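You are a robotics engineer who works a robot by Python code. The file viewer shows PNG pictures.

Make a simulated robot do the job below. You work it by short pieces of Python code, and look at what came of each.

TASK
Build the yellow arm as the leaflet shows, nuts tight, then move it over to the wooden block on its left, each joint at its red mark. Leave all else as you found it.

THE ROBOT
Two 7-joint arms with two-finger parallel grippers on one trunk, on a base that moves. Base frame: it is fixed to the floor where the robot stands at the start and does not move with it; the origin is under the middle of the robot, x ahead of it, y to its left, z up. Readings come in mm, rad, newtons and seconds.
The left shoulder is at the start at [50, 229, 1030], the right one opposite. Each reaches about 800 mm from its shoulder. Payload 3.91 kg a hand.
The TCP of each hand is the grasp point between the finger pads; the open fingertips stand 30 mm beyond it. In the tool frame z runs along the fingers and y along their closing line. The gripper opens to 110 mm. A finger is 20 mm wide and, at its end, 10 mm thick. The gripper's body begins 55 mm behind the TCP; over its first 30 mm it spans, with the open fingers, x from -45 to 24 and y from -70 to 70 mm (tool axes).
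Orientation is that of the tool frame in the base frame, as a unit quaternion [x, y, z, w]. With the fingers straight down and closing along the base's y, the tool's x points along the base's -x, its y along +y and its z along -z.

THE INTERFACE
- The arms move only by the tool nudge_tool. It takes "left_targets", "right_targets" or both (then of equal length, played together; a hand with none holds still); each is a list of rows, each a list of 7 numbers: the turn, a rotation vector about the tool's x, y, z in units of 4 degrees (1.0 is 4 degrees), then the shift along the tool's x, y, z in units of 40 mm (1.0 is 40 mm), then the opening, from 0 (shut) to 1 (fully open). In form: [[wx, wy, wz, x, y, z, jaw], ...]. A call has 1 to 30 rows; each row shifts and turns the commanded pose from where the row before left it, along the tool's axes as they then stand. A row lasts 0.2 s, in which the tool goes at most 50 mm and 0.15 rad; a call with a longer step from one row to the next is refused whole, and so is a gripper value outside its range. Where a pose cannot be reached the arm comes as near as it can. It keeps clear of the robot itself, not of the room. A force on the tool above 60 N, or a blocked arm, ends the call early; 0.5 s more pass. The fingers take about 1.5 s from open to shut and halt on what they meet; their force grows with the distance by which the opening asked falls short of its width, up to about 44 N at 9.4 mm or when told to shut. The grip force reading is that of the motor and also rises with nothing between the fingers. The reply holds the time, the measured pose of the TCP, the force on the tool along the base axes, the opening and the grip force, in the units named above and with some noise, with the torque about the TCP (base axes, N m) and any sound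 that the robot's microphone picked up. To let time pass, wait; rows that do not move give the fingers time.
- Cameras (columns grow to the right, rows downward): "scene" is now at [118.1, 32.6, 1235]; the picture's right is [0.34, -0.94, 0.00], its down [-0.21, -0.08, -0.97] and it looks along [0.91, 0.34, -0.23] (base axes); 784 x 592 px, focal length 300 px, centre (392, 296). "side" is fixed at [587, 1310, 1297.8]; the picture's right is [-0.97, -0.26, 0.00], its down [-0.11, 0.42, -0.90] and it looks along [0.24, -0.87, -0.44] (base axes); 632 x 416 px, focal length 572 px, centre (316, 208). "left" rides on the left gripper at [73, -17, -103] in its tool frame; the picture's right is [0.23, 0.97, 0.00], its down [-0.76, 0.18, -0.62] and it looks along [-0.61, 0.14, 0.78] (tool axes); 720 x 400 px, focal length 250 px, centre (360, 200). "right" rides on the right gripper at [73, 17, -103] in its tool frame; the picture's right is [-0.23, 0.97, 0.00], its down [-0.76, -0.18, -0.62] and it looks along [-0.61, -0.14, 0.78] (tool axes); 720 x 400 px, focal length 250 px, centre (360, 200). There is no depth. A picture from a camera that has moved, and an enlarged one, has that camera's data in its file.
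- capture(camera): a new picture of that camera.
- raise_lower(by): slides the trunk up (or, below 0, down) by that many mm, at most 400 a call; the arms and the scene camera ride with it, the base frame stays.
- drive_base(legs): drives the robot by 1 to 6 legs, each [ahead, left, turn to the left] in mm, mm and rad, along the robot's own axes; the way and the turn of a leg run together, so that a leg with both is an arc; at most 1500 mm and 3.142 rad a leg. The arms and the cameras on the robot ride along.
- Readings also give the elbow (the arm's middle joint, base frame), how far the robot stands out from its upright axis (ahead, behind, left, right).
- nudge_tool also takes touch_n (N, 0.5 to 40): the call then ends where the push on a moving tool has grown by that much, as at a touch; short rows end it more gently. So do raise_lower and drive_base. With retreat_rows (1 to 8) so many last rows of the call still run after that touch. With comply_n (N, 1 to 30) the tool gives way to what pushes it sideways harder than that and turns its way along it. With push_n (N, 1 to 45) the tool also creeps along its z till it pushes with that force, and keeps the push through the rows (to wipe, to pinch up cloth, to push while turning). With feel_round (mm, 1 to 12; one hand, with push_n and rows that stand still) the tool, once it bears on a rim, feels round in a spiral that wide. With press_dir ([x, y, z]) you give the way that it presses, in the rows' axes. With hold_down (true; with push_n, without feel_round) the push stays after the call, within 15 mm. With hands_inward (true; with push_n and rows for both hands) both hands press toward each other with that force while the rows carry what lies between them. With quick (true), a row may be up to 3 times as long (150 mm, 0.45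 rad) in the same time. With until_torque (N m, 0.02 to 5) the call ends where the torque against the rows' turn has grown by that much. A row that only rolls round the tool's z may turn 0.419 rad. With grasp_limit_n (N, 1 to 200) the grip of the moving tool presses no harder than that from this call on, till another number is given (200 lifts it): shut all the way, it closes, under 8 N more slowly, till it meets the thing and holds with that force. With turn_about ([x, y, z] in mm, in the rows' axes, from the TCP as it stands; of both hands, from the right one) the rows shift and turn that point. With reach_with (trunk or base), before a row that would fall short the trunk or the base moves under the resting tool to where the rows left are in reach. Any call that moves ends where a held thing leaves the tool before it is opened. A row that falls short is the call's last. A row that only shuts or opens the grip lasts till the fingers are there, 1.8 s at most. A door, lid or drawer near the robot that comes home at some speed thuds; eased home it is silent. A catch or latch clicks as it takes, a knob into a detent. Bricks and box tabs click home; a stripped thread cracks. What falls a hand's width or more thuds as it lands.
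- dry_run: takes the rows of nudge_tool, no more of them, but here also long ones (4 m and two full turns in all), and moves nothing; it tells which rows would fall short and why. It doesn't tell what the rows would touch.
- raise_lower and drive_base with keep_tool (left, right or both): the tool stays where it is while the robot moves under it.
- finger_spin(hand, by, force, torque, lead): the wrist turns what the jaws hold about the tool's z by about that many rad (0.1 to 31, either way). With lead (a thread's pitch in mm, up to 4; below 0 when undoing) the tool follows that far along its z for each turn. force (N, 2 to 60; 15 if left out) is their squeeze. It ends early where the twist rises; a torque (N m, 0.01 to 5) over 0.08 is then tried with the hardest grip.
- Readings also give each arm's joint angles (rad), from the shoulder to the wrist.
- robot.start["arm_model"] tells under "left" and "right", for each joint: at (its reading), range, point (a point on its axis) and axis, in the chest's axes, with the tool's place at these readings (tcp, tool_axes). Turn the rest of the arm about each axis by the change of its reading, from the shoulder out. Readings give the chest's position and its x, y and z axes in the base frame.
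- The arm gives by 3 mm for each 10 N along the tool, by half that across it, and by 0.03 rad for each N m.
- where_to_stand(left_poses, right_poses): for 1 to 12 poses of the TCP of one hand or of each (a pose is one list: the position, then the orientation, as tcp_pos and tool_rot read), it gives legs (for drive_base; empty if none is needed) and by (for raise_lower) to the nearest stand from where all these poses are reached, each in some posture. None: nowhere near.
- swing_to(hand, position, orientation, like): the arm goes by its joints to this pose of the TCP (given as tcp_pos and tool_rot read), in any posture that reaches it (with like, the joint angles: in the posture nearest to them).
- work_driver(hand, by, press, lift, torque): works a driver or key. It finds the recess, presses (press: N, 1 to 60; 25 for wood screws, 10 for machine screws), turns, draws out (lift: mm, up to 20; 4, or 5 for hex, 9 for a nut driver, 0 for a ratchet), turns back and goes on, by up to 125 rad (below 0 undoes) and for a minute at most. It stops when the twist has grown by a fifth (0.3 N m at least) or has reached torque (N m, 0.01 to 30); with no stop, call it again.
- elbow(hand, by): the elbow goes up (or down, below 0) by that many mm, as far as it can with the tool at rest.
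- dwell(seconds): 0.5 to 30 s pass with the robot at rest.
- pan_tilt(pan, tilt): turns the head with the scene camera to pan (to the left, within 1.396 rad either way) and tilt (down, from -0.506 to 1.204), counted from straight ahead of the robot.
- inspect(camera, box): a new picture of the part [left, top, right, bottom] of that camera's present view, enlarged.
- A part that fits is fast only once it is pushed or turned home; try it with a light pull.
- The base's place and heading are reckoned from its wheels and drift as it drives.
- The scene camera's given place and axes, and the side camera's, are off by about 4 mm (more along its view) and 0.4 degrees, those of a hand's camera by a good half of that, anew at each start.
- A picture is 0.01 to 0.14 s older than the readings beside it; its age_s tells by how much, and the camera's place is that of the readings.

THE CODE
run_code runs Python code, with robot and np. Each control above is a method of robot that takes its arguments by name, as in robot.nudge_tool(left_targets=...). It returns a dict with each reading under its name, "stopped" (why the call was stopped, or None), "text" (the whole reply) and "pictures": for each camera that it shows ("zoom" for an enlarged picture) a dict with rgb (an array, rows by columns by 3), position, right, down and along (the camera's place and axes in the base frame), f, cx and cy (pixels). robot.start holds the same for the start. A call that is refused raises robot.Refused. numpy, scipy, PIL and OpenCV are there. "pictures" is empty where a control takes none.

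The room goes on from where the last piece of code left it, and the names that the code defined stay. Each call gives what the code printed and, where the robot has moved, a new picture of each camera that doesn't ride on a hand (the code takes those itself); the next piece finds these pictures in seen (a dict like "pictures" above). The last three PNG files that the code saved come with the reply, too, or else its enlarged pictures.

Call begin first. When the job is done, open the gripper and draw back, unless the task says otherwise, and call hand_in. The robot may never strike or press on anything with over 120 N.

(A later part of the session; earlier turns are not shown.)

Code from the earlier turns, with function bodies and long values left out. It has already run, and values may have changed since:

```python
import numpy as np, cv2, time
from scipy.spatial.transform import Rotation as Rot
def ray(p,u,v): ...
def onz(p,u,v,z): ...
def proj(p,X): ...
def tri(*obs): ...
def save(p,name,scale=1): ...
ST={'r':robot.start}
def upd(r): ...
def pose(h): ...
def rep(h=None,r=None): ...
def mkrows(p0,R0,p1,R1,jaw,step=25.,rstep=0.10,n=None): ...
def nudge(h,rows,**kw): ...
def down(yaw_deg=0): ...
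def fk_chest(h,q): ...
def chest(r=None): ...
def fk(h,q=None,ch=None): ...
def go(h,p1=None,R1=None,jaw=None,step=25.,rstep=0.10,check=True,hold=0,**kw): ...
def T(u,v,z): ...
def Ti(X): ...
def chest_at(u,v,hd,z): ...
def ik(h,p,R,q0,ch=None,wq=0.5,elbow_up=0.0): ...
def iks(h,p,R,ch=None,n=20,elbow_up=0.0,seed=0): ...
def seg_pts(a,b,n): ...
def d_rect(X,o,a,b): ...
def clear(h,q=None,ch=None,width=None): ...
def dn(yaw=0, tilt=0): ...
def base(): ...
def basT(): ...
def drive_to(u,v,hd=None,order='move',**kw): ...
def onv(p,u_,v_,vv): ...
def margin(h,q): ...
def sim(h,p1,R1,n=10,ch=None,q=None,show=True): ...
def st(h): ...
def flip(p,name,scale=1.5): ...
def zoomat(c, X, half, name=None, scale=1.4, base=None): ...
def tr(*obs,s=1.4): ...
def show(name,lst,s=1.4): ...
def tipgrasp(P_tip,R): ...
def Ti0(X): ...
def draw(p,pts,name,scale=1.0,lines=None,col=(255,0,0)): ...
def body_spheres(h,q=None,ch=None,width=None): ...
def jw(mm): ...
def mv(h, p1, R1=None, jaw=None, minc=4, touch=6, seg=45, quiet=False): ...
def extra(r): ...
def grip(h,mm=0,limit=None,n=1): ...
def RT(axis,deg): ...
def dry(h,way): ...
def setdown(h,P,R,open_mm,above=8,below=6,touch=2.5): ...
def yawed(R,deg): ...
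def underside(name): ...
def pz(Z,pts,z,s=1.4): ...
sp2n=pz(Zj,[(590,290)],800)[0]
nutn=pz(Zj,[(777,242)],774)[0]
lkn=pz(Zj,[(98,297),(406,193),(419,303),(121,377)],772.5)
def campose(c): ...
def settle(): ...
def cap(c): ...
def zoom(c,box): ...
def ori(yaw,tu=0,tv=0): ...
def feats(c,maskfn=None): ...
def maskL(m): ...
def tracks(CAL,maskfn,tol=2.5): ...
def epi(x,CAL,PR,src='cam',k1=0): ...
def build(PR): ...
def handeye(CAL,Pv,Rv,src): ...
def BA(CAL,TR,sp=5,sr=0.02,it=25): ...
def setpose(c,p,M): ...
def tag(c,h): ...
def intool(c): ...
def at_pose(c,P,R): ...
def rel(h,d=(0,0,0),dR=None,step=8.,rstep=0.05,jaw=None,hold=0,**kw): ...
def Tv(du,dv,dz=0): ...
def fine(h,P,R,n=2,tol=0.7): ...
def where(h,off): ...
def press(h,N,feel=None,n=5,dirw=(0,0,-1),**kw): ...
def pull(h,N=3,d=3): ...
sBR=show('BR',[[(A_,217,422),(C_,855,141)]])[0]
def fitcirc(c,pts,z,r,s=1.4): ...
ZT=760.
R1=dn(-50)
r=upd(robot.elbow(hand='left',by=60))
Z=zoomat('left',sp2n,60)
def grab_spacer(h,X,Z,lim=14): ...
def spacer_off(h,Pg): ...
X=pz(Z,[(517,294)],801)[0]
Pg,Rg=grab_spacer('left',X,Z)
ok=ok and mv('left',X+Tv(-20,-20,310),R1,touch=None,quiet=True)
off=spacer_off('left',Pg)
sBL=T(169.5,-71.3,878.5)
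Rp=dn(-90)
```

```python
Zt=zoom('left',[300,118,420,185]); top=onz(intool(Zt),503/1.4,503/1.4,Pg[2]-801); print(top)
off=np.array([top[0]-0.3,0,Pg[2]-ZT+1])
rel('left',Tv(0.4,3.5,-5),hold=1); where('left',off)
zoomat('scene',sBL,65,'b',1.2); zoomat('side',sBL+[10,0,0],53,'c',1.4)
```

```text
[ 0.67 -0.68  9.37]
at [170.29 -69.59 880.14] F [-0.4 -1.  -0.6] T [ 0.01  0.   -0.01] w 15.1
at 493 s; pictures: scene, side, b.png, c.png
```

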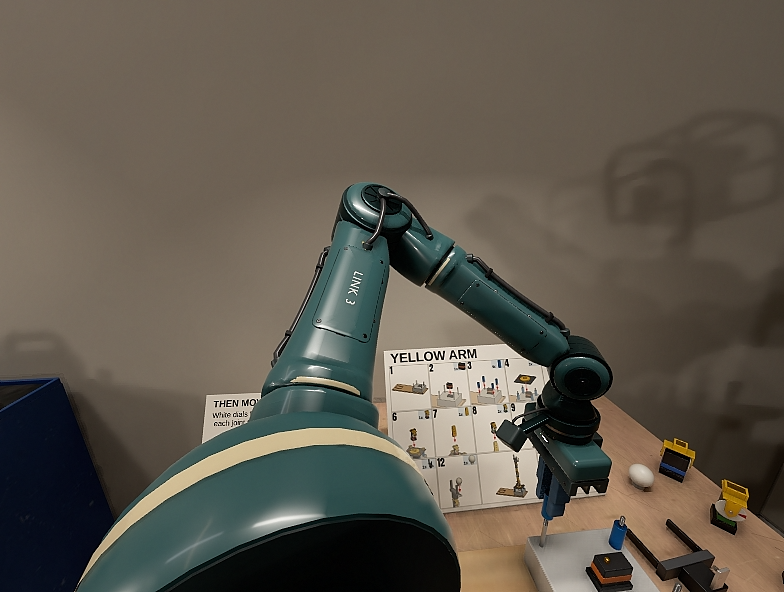

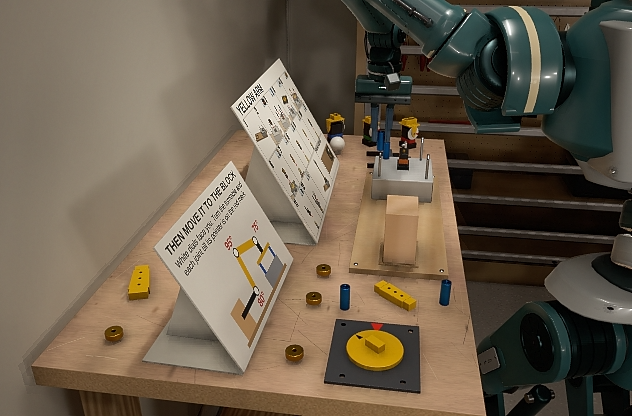

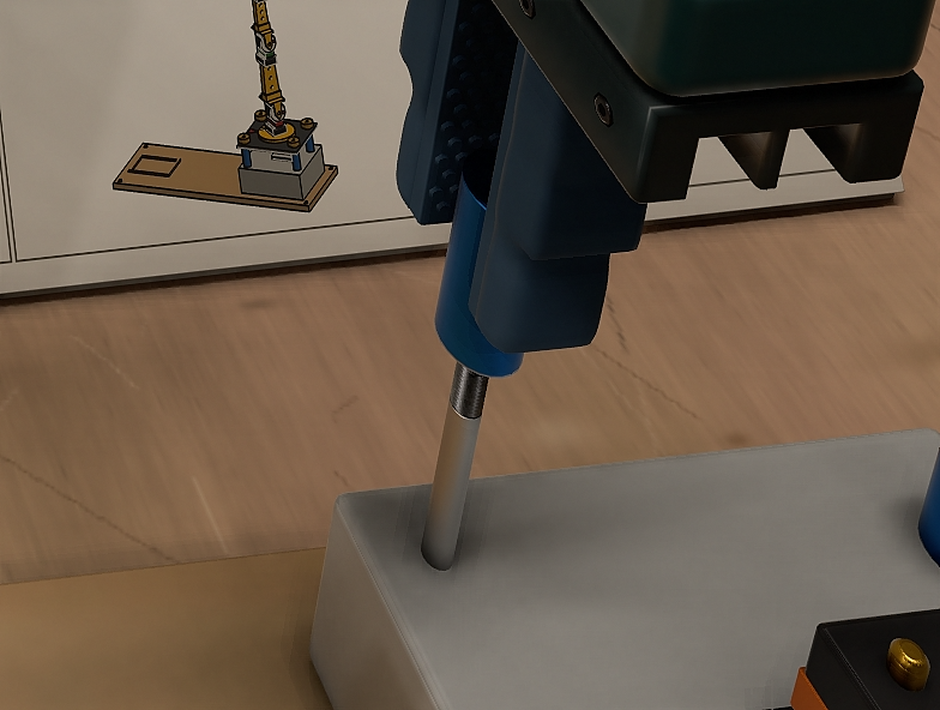

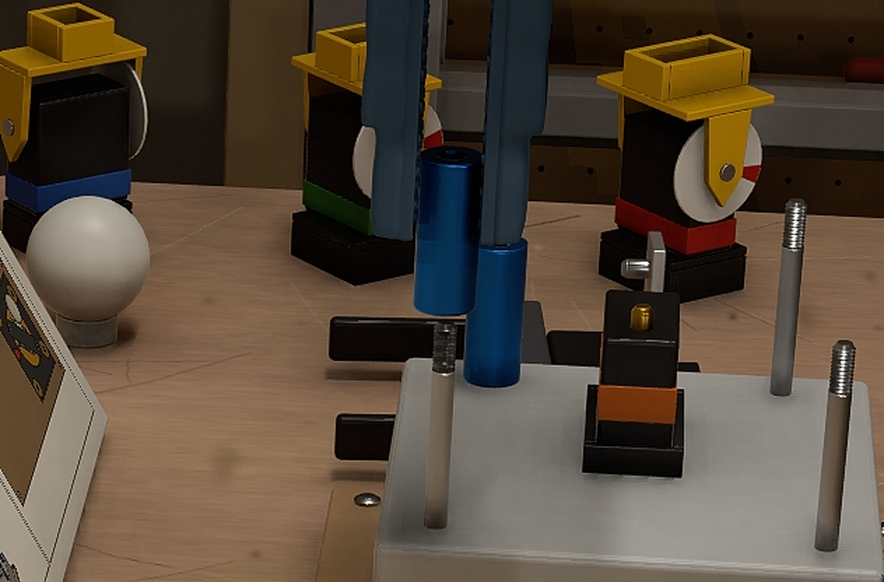

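```python
def slide_on(h,off,zend=820.5):
    for k in range(6):
        z=where(h,off)[2]
        if z<zend+2.0: return True
        r=rel(h,[0,0,-min(z-zend+6,30)],step=2,touch_n=3.5)
        if r['stopped']:
            z=where(h,off)[2]
            if z<zend+2.5: return True
            r=press(h,7,feel=2)
    return False
rel('left',Tv(-0.3,0))
ok=slide_on('left',off); print(ok)
if ok:
    nudge('left',[[0,0,0,0,0,0,jw(36)]]*3)
    rel('left',[0,0,90],step=15)
zoomat('scene',sBL-[0,0,30],65,'b',1.2); zoomat('side',sBL+[10,0,-30],53,'c',1.4)
```

```text
at [169.99 -69.74 880.31] F [-0.3  0.1  1.1] T [-0.01 -0.03 -0.02] w 15.1
at [169.26 -69.05 849.96] F [-0.3  0.7 -0.7] T [ 0.03  0.01 -0.02] w 15.1
at [168.55 -68.9  821.2 ] F [ 0.7 -1.1  1. ] T [0.02 0.02 0.04] w 15.1
True
at 503 s; pictures: scene, side, b.png, c.png
```

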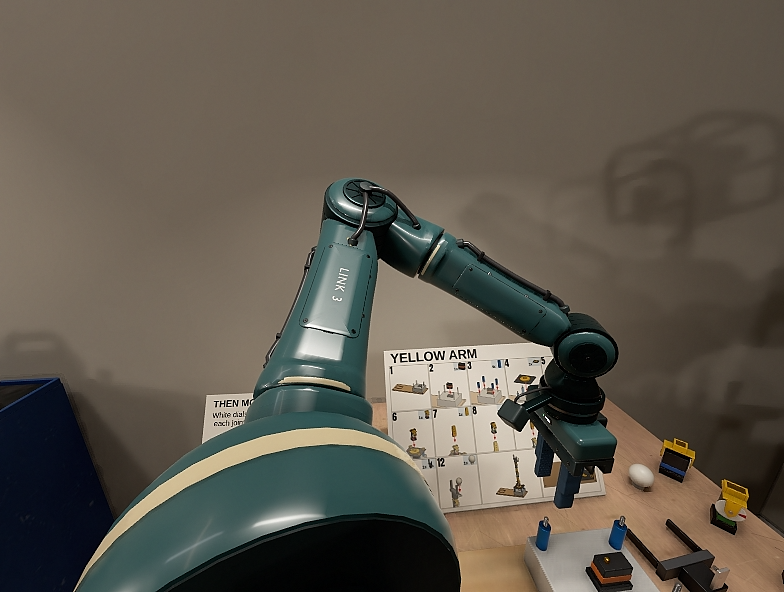

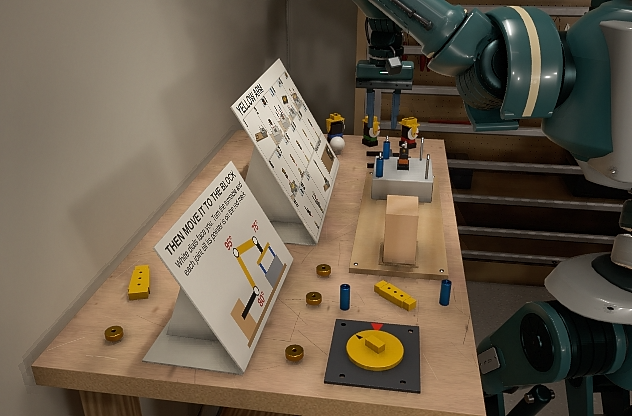

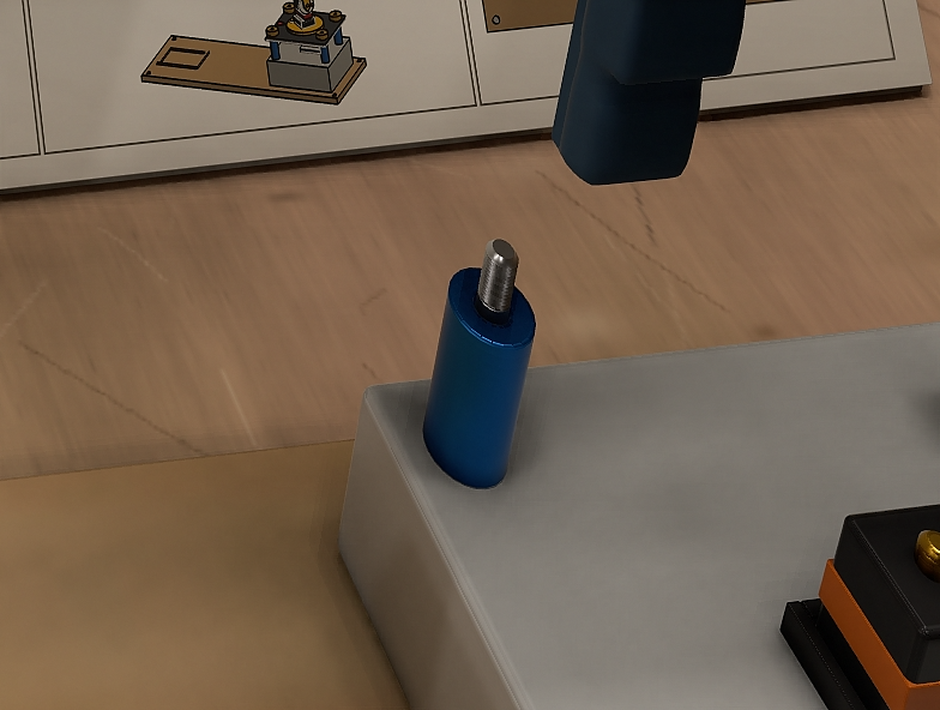

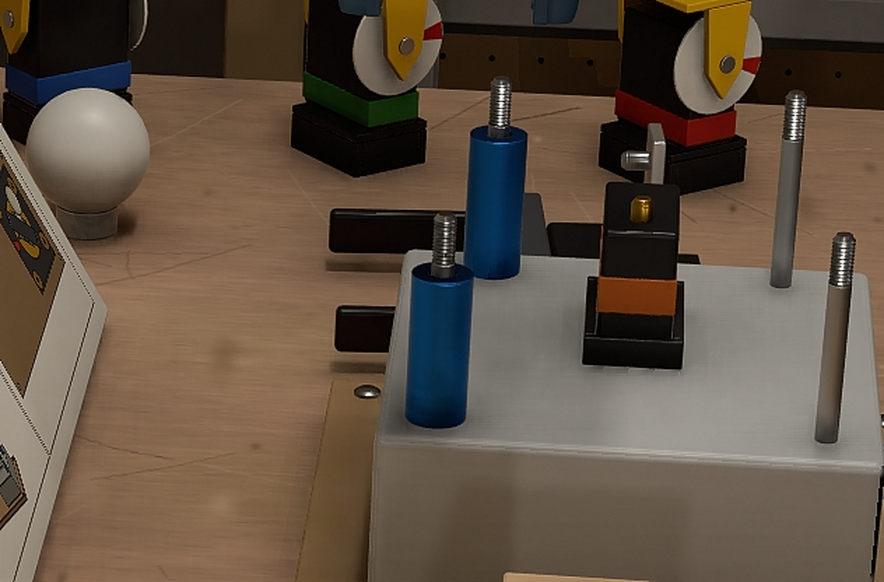

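```python
R1=dn(-50)
go('left',T(330,120,1100),R1,jaw=jw(52))
go('left',T(510,430,1040),R1); 
r=upd(robot.elbow(hand='left',by=60)); st('left')
q=sim('left',nutn+[0,0,18],R1,5)
print(dry('left',[(nutn+[0,0,140],R1),(nutn+[0,0,17],R1)]))
ok=mv('left',nutn+Tv(0,0,160),R1,touch=None,quiet=True)
ok=ok and mv('left',nutn+[0,0,55],R1,quiet=True); st('left'); print(clear('left'))
settle()
Z=zoomat('left',nutn,60); draw(Z,[nutn],'a',1.4)
```

```text
left T [ 508.37  428.15 1040.4 ] x [-0.646, 0.763, 0.003] z [-0.004, 0.0, -1.0] F [ 0.3 -0.1 -0.3] w 52.4 f 0.1 q [ 0.6   2.28 -1.48  0.99  2.46 -1.38 -0.93] cz 1116.6
1 [ 0.66  2.22 -1.58  1.01  2.45 -1.28 -0.93] 0.0 0.0 {'sign1': (226, 'body'), 'sign2': (63, 'finger'), 'wall': (33, 'body')}
2 [ 0.74  2.15 -1.7   1.    2.46 -1.19 -0.95] 0.0 0.0 {'sign1': (231, 'body'), 'sign2': (61, 'body'), 'wall': (30, 'body')}
3 [ 0.83  2.07 -1.85  0.96  2.48 -1.11 -0.98] 0.0 0.0 {'sign1': (240, 'body'), 'sign2': (35, 'body'), 'wall': (27, 'body')}
4 [ 0.97  1.97 -2.05  0.87  2.54 -1.04 -1.03] 0.0 0.0 {'sign1': (248, 'fore'), 'sign2': (10, 'cam'), 'wall': (24, 'body')}
5 [ 1.24  1.86 -2.4   0.73  2.64 -1.01 -1.11] 0.0 0.0 {'sign1': (236, 'fore'), 'sign2': (27, 'cam'), 'wall': (21, 'body')}
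every row is in reach
left T [522.5  457.56 828.4 ] x [-0.647, 0.762, 0.002] z [-0.002, 0.001, -1.0] F [-0.1  0.4  0.3] w 52.4 f 0.1 q [ 1.12  1.96 -2.13  0.81  2.46 -1.07 -1.02] cz 1114.5
{'sign1': (248, 'fore'), 'sign2': (12, 'cam'), 'wall': (21, 'body')}
at 519 s; pictures: scene, side, a.png
```

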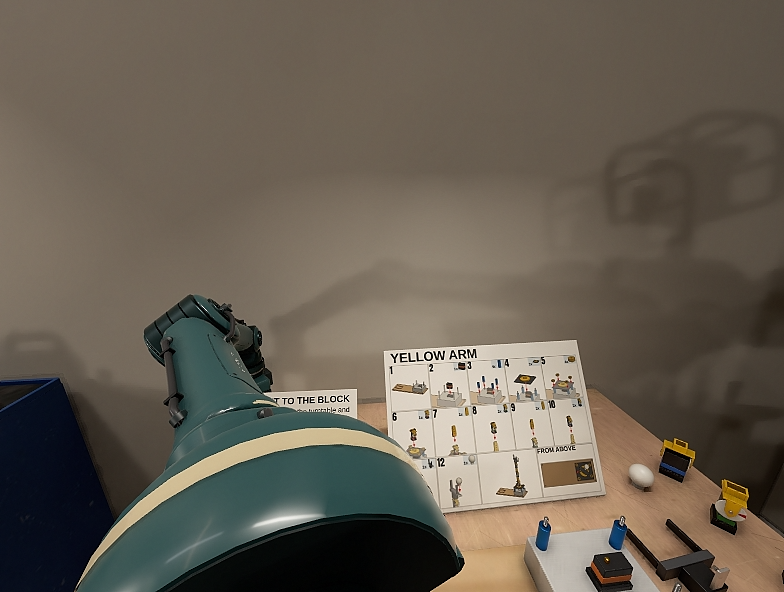

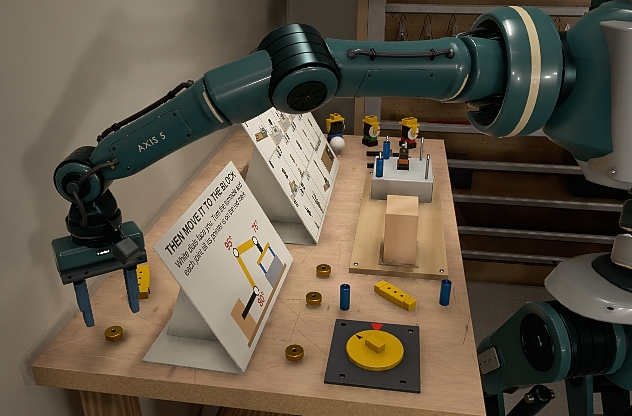

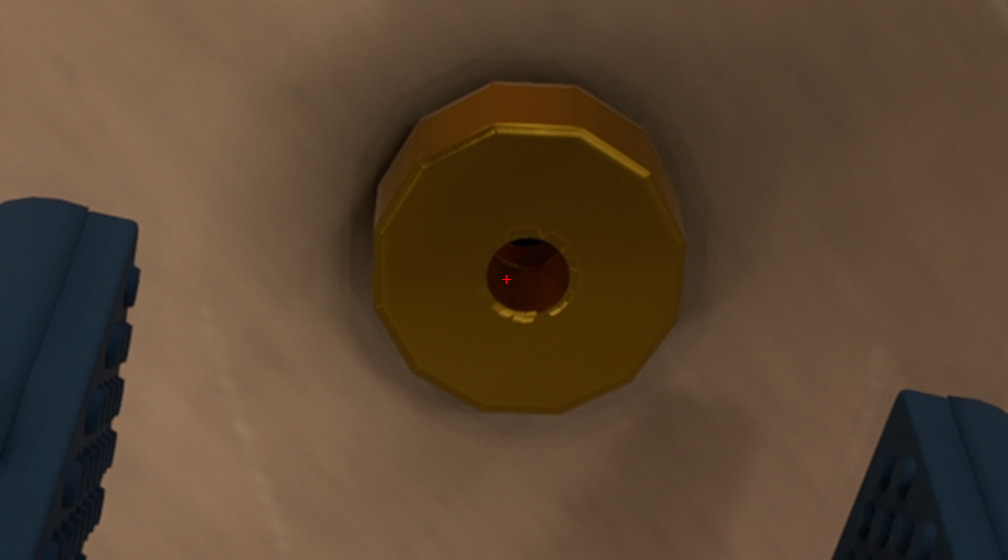

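```python
X=pz(Z,[(528,275)],774)[0]; print(Ti(X))
rel('left',np.r_[(X-Z['tcp'])[:2],0],hold=1)
r=rel('left',[0,0,793-Z['tcp'][2]],step=8,touch_n=4); print(clear('left'))
if not r['stopped']:
    grip('left',0,14)
    c=cap('left'); Pg,Rg=c['tcp'],c['R']; print(Ti(Pg))
    ok=mv('left',X+Tv(2,0,90),R1,quiet=True)
    ok=ok and mv('left',X+Tv(-4,-10,190),R1,touch=None,quiet=True)
    ok=ok and mv('left',X+Tv(-20,-40,300),R1,touch=None,quiet=True)
    go('left',T(450,330,1070),dn(-90))
    p,R=pose('left')
    z=zoomat('side',p+[10,0,-25],53); save((255*(z['rgb']/255.)**0.6).astype(np.uint8),'a',1.4)
    go('left',T(450,330,1090),RT('x',80)*dn(-90))
    p,R=pose('left')
    z=zoomat('side',p+[10,25,0],53); save((255*(z['rgb']/255.)**0.6).astype(np.uint8),'b',1.4)
    go('left',T(450,300,1090),dn(-90))
```

```text
[523.66 459.78 774.  ]
{'sign1': (246, 'fore'), 'sign2': (27, 'cam'), 'wall': (20, 'body')}
grip 23.5 13.6 F [-0.3, 0.0, 0.1] None
[523.68 458.8  793.64]
at 543 s; pictures: scene, side, a.png, b.png
```

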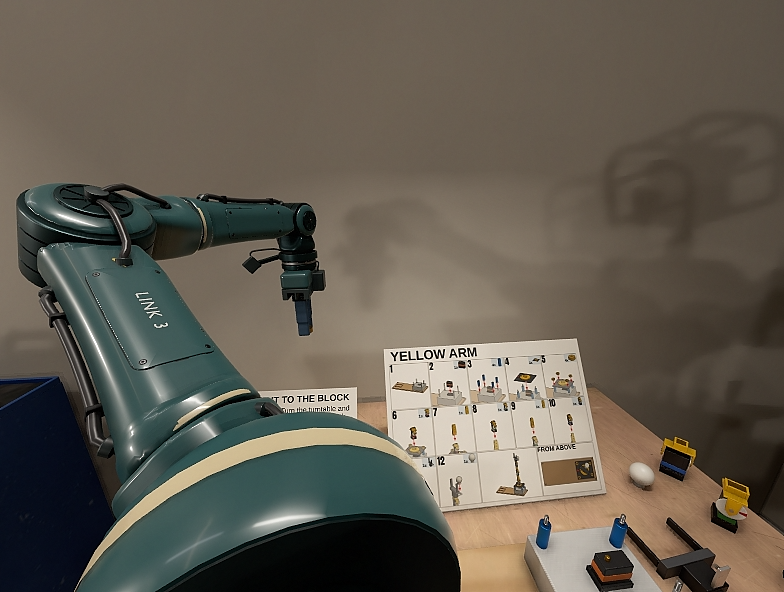

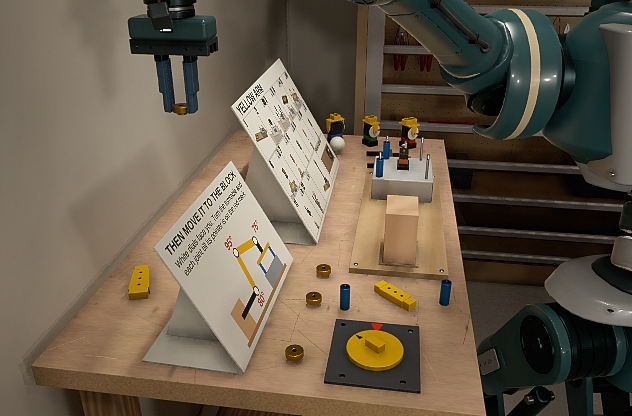

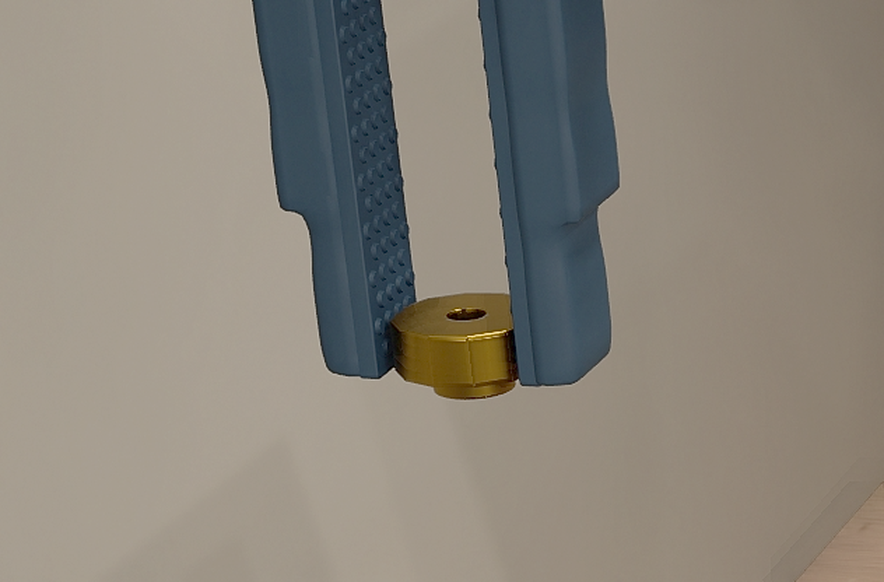

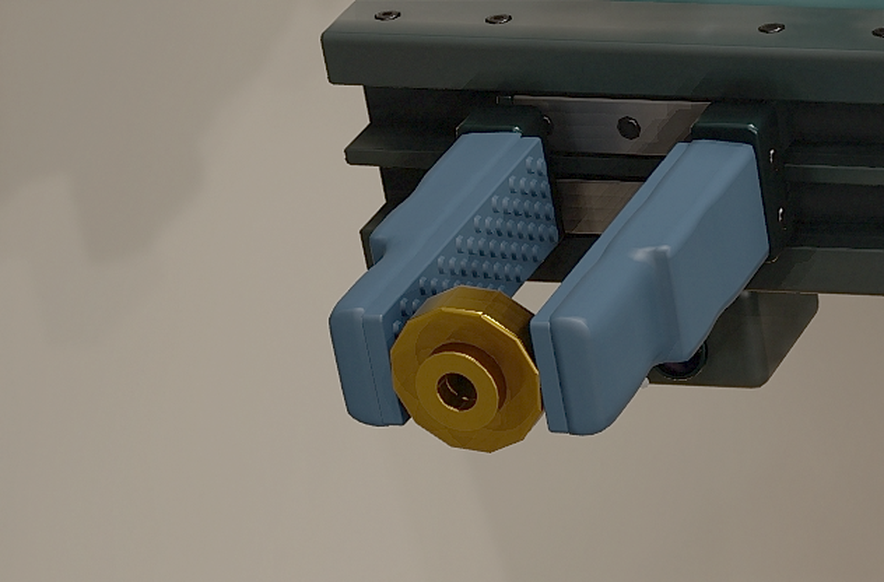

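```python
Rp=yawed(Rg,20)
go('left',T(330,100,1100),Rp)
go('left',T(228,10,900),Rp); print(clear('left'))
ok=setdown('left',T(228,10,Pg[2]),Rp,44)
rel('left',[0,0,100],step=20)
R1=dn(19)
go('left',T(300,80,1100),dn(0),jaw=jw(104))
go('left',T(535,322,1080),R1)
r=upd(robot.elbow(hand='left',by=60)); st('left')
LK=lkn.mean(0)
q=sim('left',LK+[0,0,19],R1,5)
ok=mv('left',LK+Tv(0,0,160),R1,touch=None,quiet=True)
ok=ok and mv('left',LK+[0,0,60],R1,quiet=True); st('left'); print(clear('left'))
settle()
Z=zoomat('left',LK,130); draw(Z,list(lkn),'a',1.4)
```

```text
{'sign1': (82, 'finger'), 'sign2': (194, 'body'), 'wall': (274, 'upper')}
  >> stopped in row 7 (left hand): the force on the tool changed by as much as was asked; the commanded pose now lies on the row's line, as far along as the tool got
STOPPED stopped in row 7 (left hand): the force on the tool changed by as much as was asked; the commanded pose now lies on the row's line, as far along as the tool got
touch at [228.72   9.83 793.6 ] [0.5, -0.7, 0.8]
left T [228.83   9.92 793.6 ] x [-0.869, 0.495, 0.004] z [-0.003, 0.003, -1.0] F [ 0.6 -0.7 -0.4] w 43.5 f 0.1 q [-0.78  1.96  0.12  2.08  1.48 -0.84  1.49] cz 1116.8
left T [ 535.34  321.09 1081.1 ] x [-0.945, -0.327, -0.0] z [-0.0, 0.002, -1.0] F [ 0.8  0.6 -0.7] w 104.6 f 0.1 q [ 0.16  2.27 -1.23  0.94  2.72 -1.41  0.36] cz 1116.6
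1 [ 0.18  2.21 -1.27  1.03  2.71 -1.27  0.38] 0.0 0.0 {'sign1': (145, 'cam'), 'sign2': (105, 'finger'), 'wall': (25, 'box')}
2 [ 0.19  2.13 -1.32  1.07  2.7  -1.14  0.39] 0.0 0.0 {'sign1': (114, 'cam'), 'sign2': (92, 'finger'), 'wall': (24, 'box')}
3 [ 0.19  2.03 -1.36  1.06  2.69 -1.04  0.39] 0.0 0.0 {'sign1': (103, 'cam'), 'sign2': (65, 'cam'), 'wall': (22, 'box')}
4 [ 0.19  1.9  -1.39  1.01  2.7  -0.96  0.38] 0.0 0.0 {'sign1': (114, 'cam'), 'sign2': (30, 'cam'), 'wall': (20, 'box')}
5 [ 0.18  1.75 -1.41  0.91  2.71 -0.9   0.36] 0.0 0.0 {'sign1': (131, 'cam'), 'sign2': (42, 'cam'), 'wall': (18, 'box')}
left T [544.2  320.24 832.6 ] x [-0.945, -0.327, 0.003] z [-0.001, -0.004, -1.0] F [-0.5  0.4 -0.2] w 104.6 f 0.0 q [ 0.55  1.85 -1.55  0.98  2.45 -1.    0.48] cz 1115.5
{'sign1': (119, 'cam'), 'sign2': (28, 'cam'), 'wall': (19, 'box')}
at 572 s; pictures: scene, side, a.png
```

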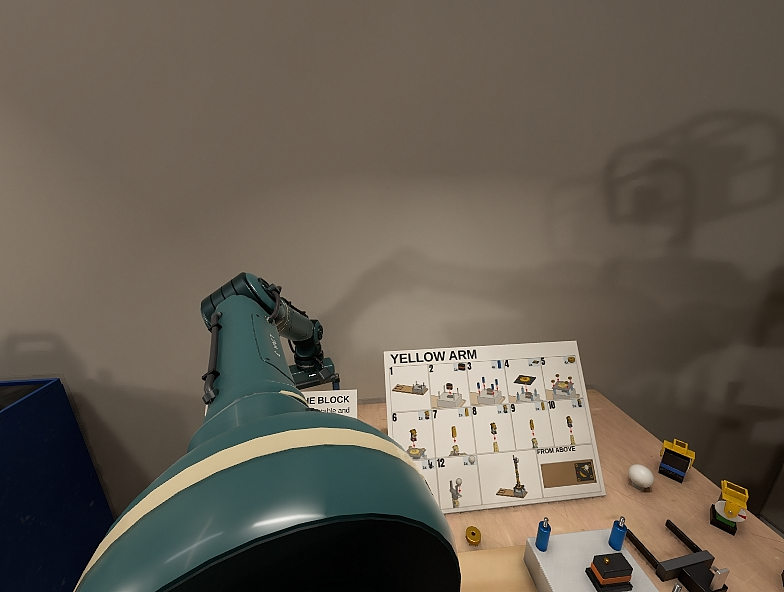

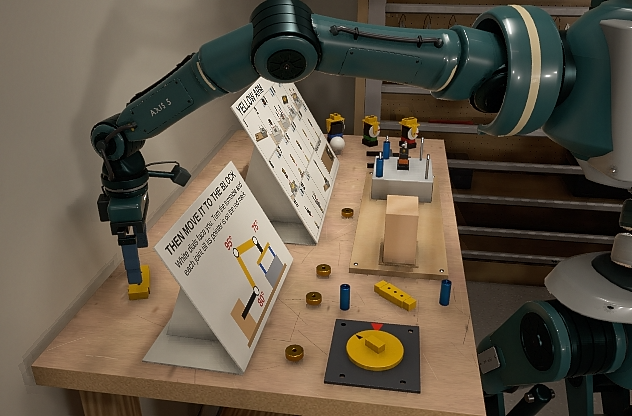

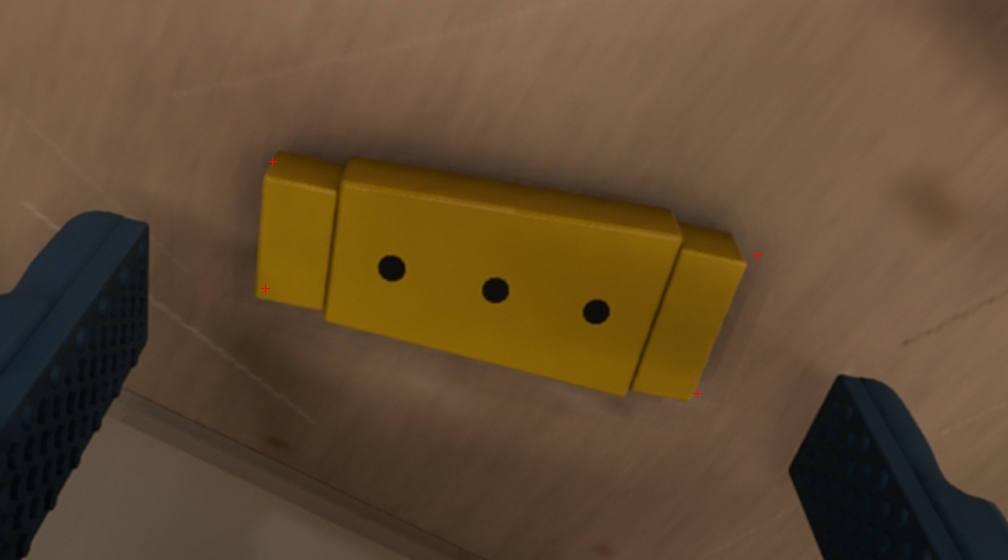

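```python
lk2=pz(Z,[(264,177),(746,264),(692,400),(257,297)],774); X=lk2.mean(0); print(Ti(X),np.linalg.norm(np.roll(lk2,-1,0)-lk2,axis=1))
rel('left',np.r_[(X-Z['tcp'])[:2],0],hold=1)
r=rel('left',[0,0,793-Z['tcp'][2]],step=8,touch_n=4); print(clear('left'))
if not r['stopped']:
    grip('left',0,20)
    c=cap('left'); Pg,Rg=c['tcp'],c['R']; print(Ti(Pg))
    ok=mv('left',X+Tv(0,0,90),R1,quiet=True)
    ok=ok and mv('left',X+Tv(-4,0,190),R1,touch=None,quiet=True)
    ok=ok and mv('left',X+Tv(-30,-20,320),R1,touch=None,quiet=True)
    go('left',T(300,100,1110),dn(-40))
    go('left',T(190,-110,1100),dn(-75))
    st('left'); save(cap('left'),'a',1.4)
```

```text
[545.81 320.99 774.  ] [84.06 28.63 84.02 22.11]
{'sign1': (131, 'cam'), 'sign2': (42, 'cam'), 'wall': (17, 'box')}
grip 83.7 20.8 F [-0.4, 0.0, -0.5] None
[545.57 320.8  792.7 ]
left T [ 190.05 -110.44 1099.5 ] x [-0.262, 0.965, -0.003] z [0.007, -0.001, -1.0] F [-0.2  0.1  0.3] w 83.7 f 21.2 q [-0.41  2.36  0.52  1.74  2.26 -1.43  0.47] cz 1117.0
at 592 s; pictures: scene, side, a.png
```

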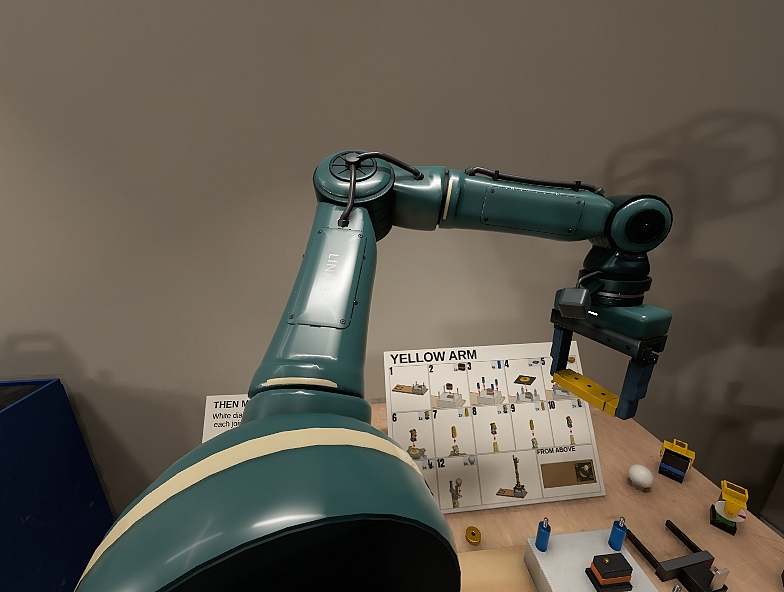

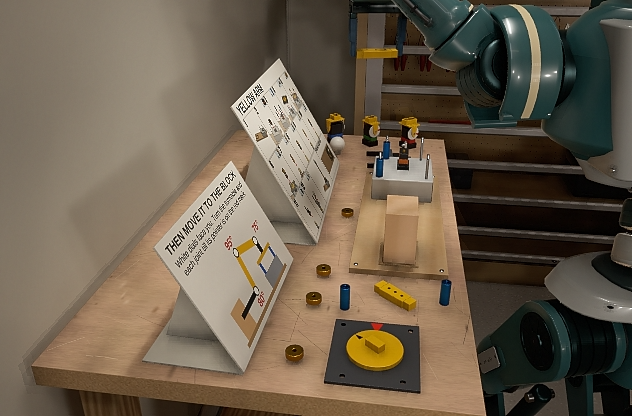

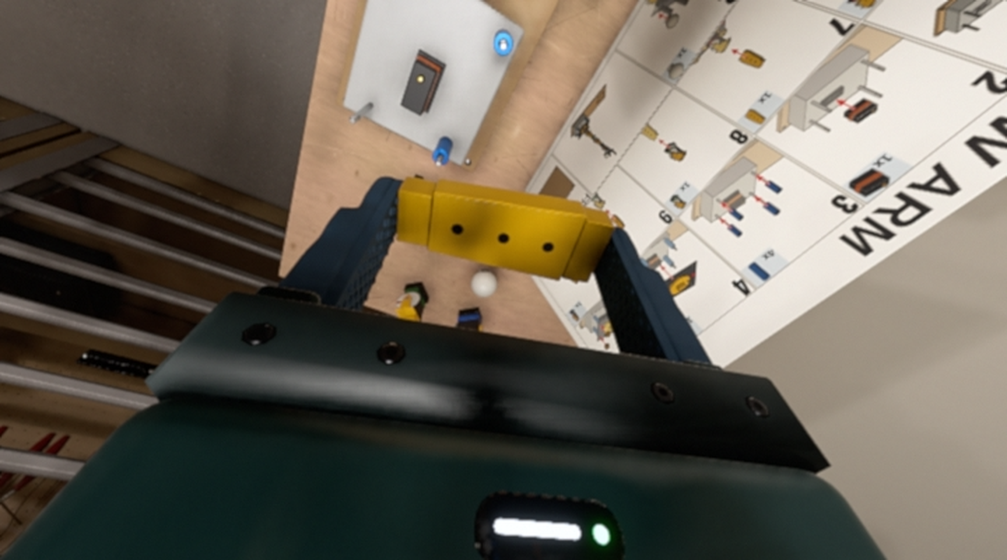

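```python
print('landmarks',[Ti(pz(ST['last'],[],0)) for _ in []])
r=upd(robot.raise_lower(by=70))
drive_to(-330,-20)
drive_to(-330,-20,0)
upd(robot.pan_tilt(pan=0.0,tilt=0.75))
st('left');st('right')
```

```text
landmarks []
base [-330.1  -18.5  -73.8] out [477.0, 295.0, 515.0, 492.0] stopped None
base [-329.   -17.3    2. ] out [477.0, 295.0, 515.0, 492.0] stopped None
left T [  92.85  310.15 1170.2 ] x [-1.0, -0.016, -0.002] z [0.002, 0.008, -1.0] F [-0.8 -0.2 -0.7] w 83.7 f 21.0 q [-0.42  2.36  0.53  1.73  2.26 -1.44  0.47] cz 1184.0
right T [ 108.74 -204.32 1150.1 ] x [-0.999, -0.034, -0.004] z [0.004, -0.002, -1.0] F [-0.6  0.3  0.7] w 110.0 f 0.0 q [ 2.4   0.72 -2.15  1.8  -0.99  1.48 -2.27] cz 1184.0
at 601 s; pictures: scene, side
```

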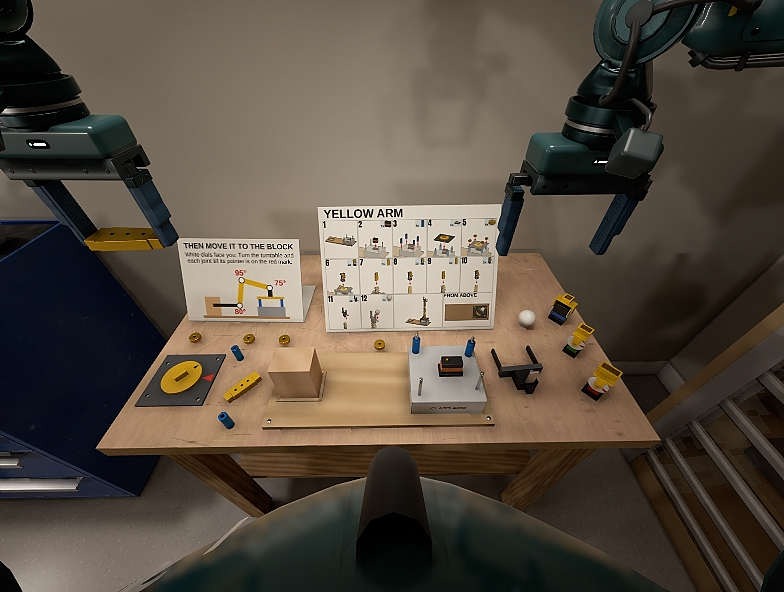

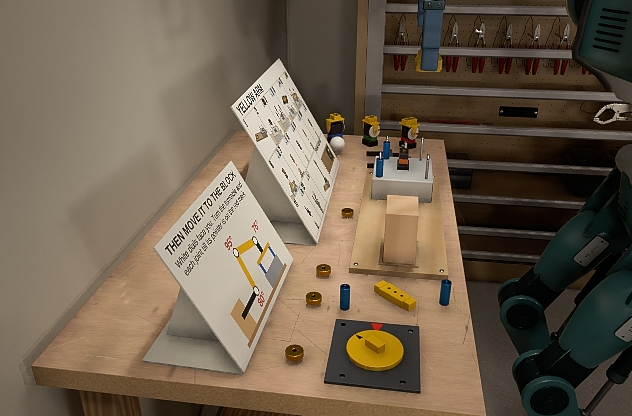

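```python
Sx=seen['scene']
print(Ti(onz(Sx,96,448,ZT)),Ti(onz(Sx,661,441,ZT)))
drive_to(-252,-17)
r=upd(robot.raise_lower(by=-50))
go('right',T(100,-330,1100),dn(0))
V=[]
for u,v,z,yaw in [(170,-40,1000,0),(130,-20,1000,-70)]:
    try: go('left',T(u,v,z),dn(yaw))
    except Exception as e: print(e); continue
    settle(); st('left')
    V.append(cap('left'))
for n,a in zip('abc',V): save(a,n,1.4)
```

```text
[-17.78 537.34 760.  ] [  26.18 -510.53  760.  ]
base [-252.6  -19.8    1.9] out [478.0, 295.0, 514.0, 493.0] stopped None
dry: left hand would fall short: row 9, 10, 11, 12, 13, 14, 15 (row 9: joint 1, 2 at its end (1 is at the shoulder); short by 4.0 mm and 0.0 rad; another posture of the arm reaches the last pose; with reach_with the robot looks for a place from which the rows are in reach)
dry: left hand would fall short: row 11, 12, 13, 14, 15 (row 11: joint 1, 2 at its end (1 is at the shoulder); short by 25.0 mm and 0.087 rad; another posture of the arm reaches the last pose; with reach_with the robot looks for a place from which the rows are in reach)
at 605 s; pictures: scene, side
```

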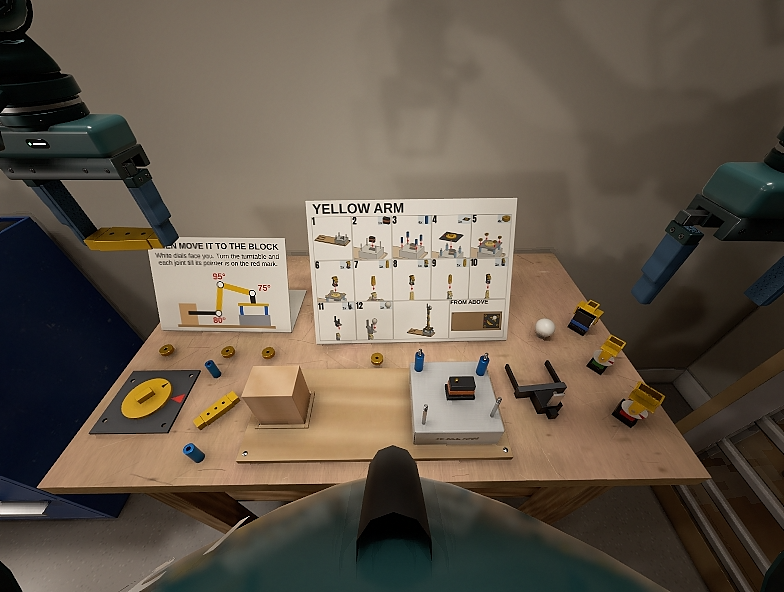

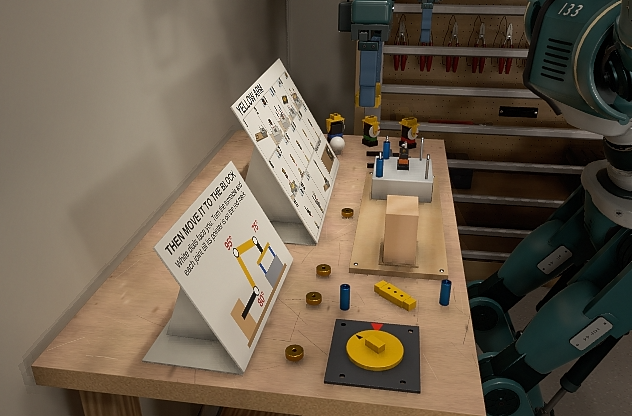

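```python
Pt=T(130,300,1180); Rt=dn(0)
go('left',Pt,Rt)
q,e,er=ik('left',Pt,Rt,[2.2,0.75,-2.0,1.75,2.1,-1.5,0.5],wq=1.0); print(q,e,er)
q0=np.array(ST['r']['left_joint angles'])
for s in np.linspace(0,1,7):
    P,RR,pts=fk('left',q0+(q-q0)*s); print(Ti(P),RR[:,2],Ti(pts[3]))
```

```text
[ 2.5   1.   -2.    1.75  2.11 -1.86  0.69] 0.0019657850493590367 2.2325708350793587e-06
[ 128.52  301.36 1179.71] [-0. -0. -1.] [-142.46  429.41 1346.7 ]
[  79.21  405.83 1187.99] [ 0.13 -0.14 -0.98] [-230.67  474.97 1298.9 ]
[  54.93  443.21 1148.27] [ 0.2  -0.34 -0.92] [-260.36  506.47 1219.87]
[  73.98  418.7  1110.88] [ 0.17 -0.5  -0.85] [-228.3   521.61 1155.94]
[ 108.09  361.52 1107.38] [ 0.07 -0.52 -0.85] [-162.57  519.47 1143.39]
[ 128.99  311.29 1133.38] [-0.02 -0.34 -0.94] [-107.45  500.72 1190.65]
[ 130.  300. 1180.] [ 0.  0. -1.] [-101.26  467.47 1275.68]
at 606 s; pictures: scene, side
```

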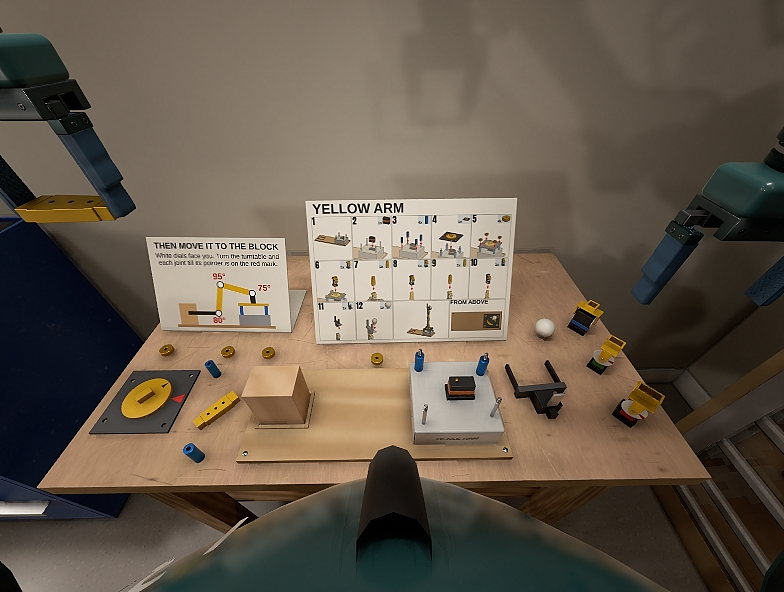

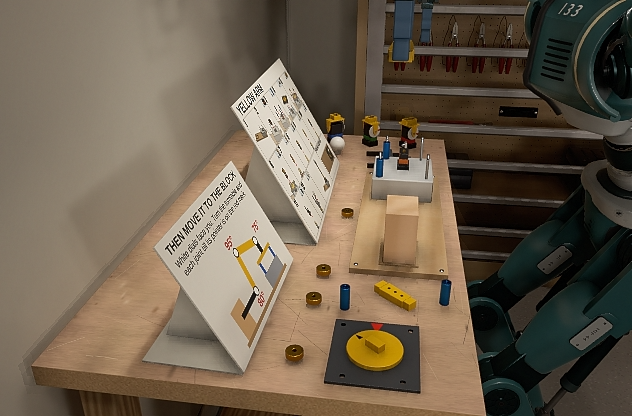

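```python
def swing(h,P,R,q=None):
    kw={} if q is None else {'like':[float(x) for x in q]}
    r=upd(robot.swing_to(hand=h,position=[float(x) for x in P],orientation=[float(x) for x in R.as_quat()],**kw)); extra(r); st(h); return r
swing('left',Pt,Rt,q)
V=[]
for u,v,z,yaw in [(170,-40,1000,0),(130,-60,1000,-70)]:
    try: go('left',T(u,v,z),dn(yaw))
    except Exception as e: print(e); continue
    settle(); st('left')
    V.append(cap('left'))
for n,a in zip('abc',V): save(a,n,1.4)
```

```text
Traceback (most recent call last):
  File "code87", line 5, in <module>
    swing('left',Pt,Rt,q)
    ~~~~~^^^^^^^^^^^^^^^^
  File "code87", line 4, in swing
    r=upd(robot.swing_to(hand=h,position=[float(x) for x in P],orientation=[float(x) for x in R.as_quat()],**kw)); extra(r); st(h); return r
          ~~~~~~~~~~~~~~^^^^^^^^^^^^^^^^^^^^^^^^^^^^^^^^^^^^^^^^^^^^^^^^^^^^^^^^^^^^^^^^^^^^^^^^^^^^^^^^^^^^^^^^
Refused: it found no way there; nothing moved
at 606 s; pictures: scene, side
```

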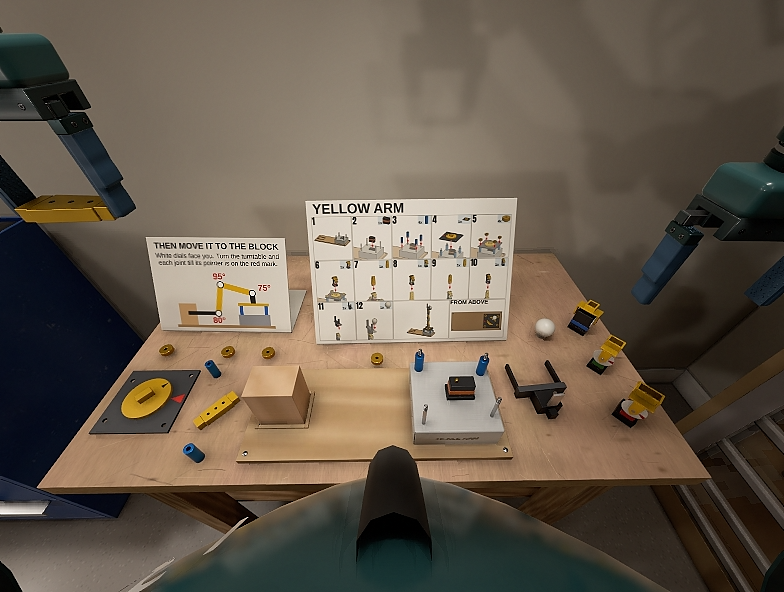

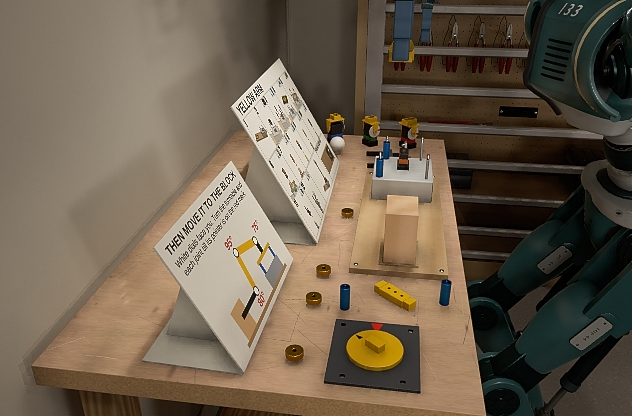

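```python
for s in (1/3,2/3,1):
    qi=q0+(q-q0)*s; P,RR,_=fk('left',qi)
    swing('left',P,Rot.from_matrix(RR),qi)
V=[]
for u,v,z,yaw in [(170,-40,1000,0),(130,-60,1000,-70)]:
    try: go('left',T(u,v,z),dn(yaw))
    except Exception as e: print(e); continue
    settle(); st('left')
    V.append(cap('left'))
for n,a in zip('abc',V): save(a,n,1.4)
```

```text
left T [  56.1   442.92 1146.7 ] x [-0.912, -0.411, -0.013] z [0.171, -0.349, -0.922] F [-0.1  0.2  0.1] w 83.7 f 21.6 q [ 0.66  1.89 -0.28  1.75  2.25 -1.7   0.56] cz 1135.4
left T [ 107.24  361.72 1107.3 ] x [-0.987, -0.147, 0.063] z [0.023, -0.523, -0.852] F [-0.2 -0.1  0.5] w 83.7 f 21.3 q [ 1.31  1.44 -0.87  1.77  2.15 -1.78  0.63] cz 1142.3
left T [ 129.52  298.82 1188.4 ] x [-1.0, 0.004, 0.002] z [-0.002, 0.002, -1.0] F [-0.5 -0.5  0.2] w 83.7 f 21.0 q [ 2.52  0.99 -2.02  1.75  2.12 -1.85  0.68] cz 1142.8
left T [ 171.93  -39.86 1000.5 ] x [-1.0, -0.006, -0.004] z [0.004, -0.004, -1.0] F [ 0.2 -0.1  0.5] w 83.7 f 21.7 q [ 2.07  0.09 -1.98  1.57  2.09 -1.25  1.27] cz 1134.4
left T [130.52 -60.75 999.6 ] x [-0.345, 0.939, 0.002] z [0.002, 0.003, -1.0] F [0.1 0.6 0.3] w 83.7 f 21.4 q [ 1.98  0.08 -1.82  1.67  1.96 -1.34  0.24] cz 1134.9
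at 621 s; pictures: scene, side, a.png, b.png
```

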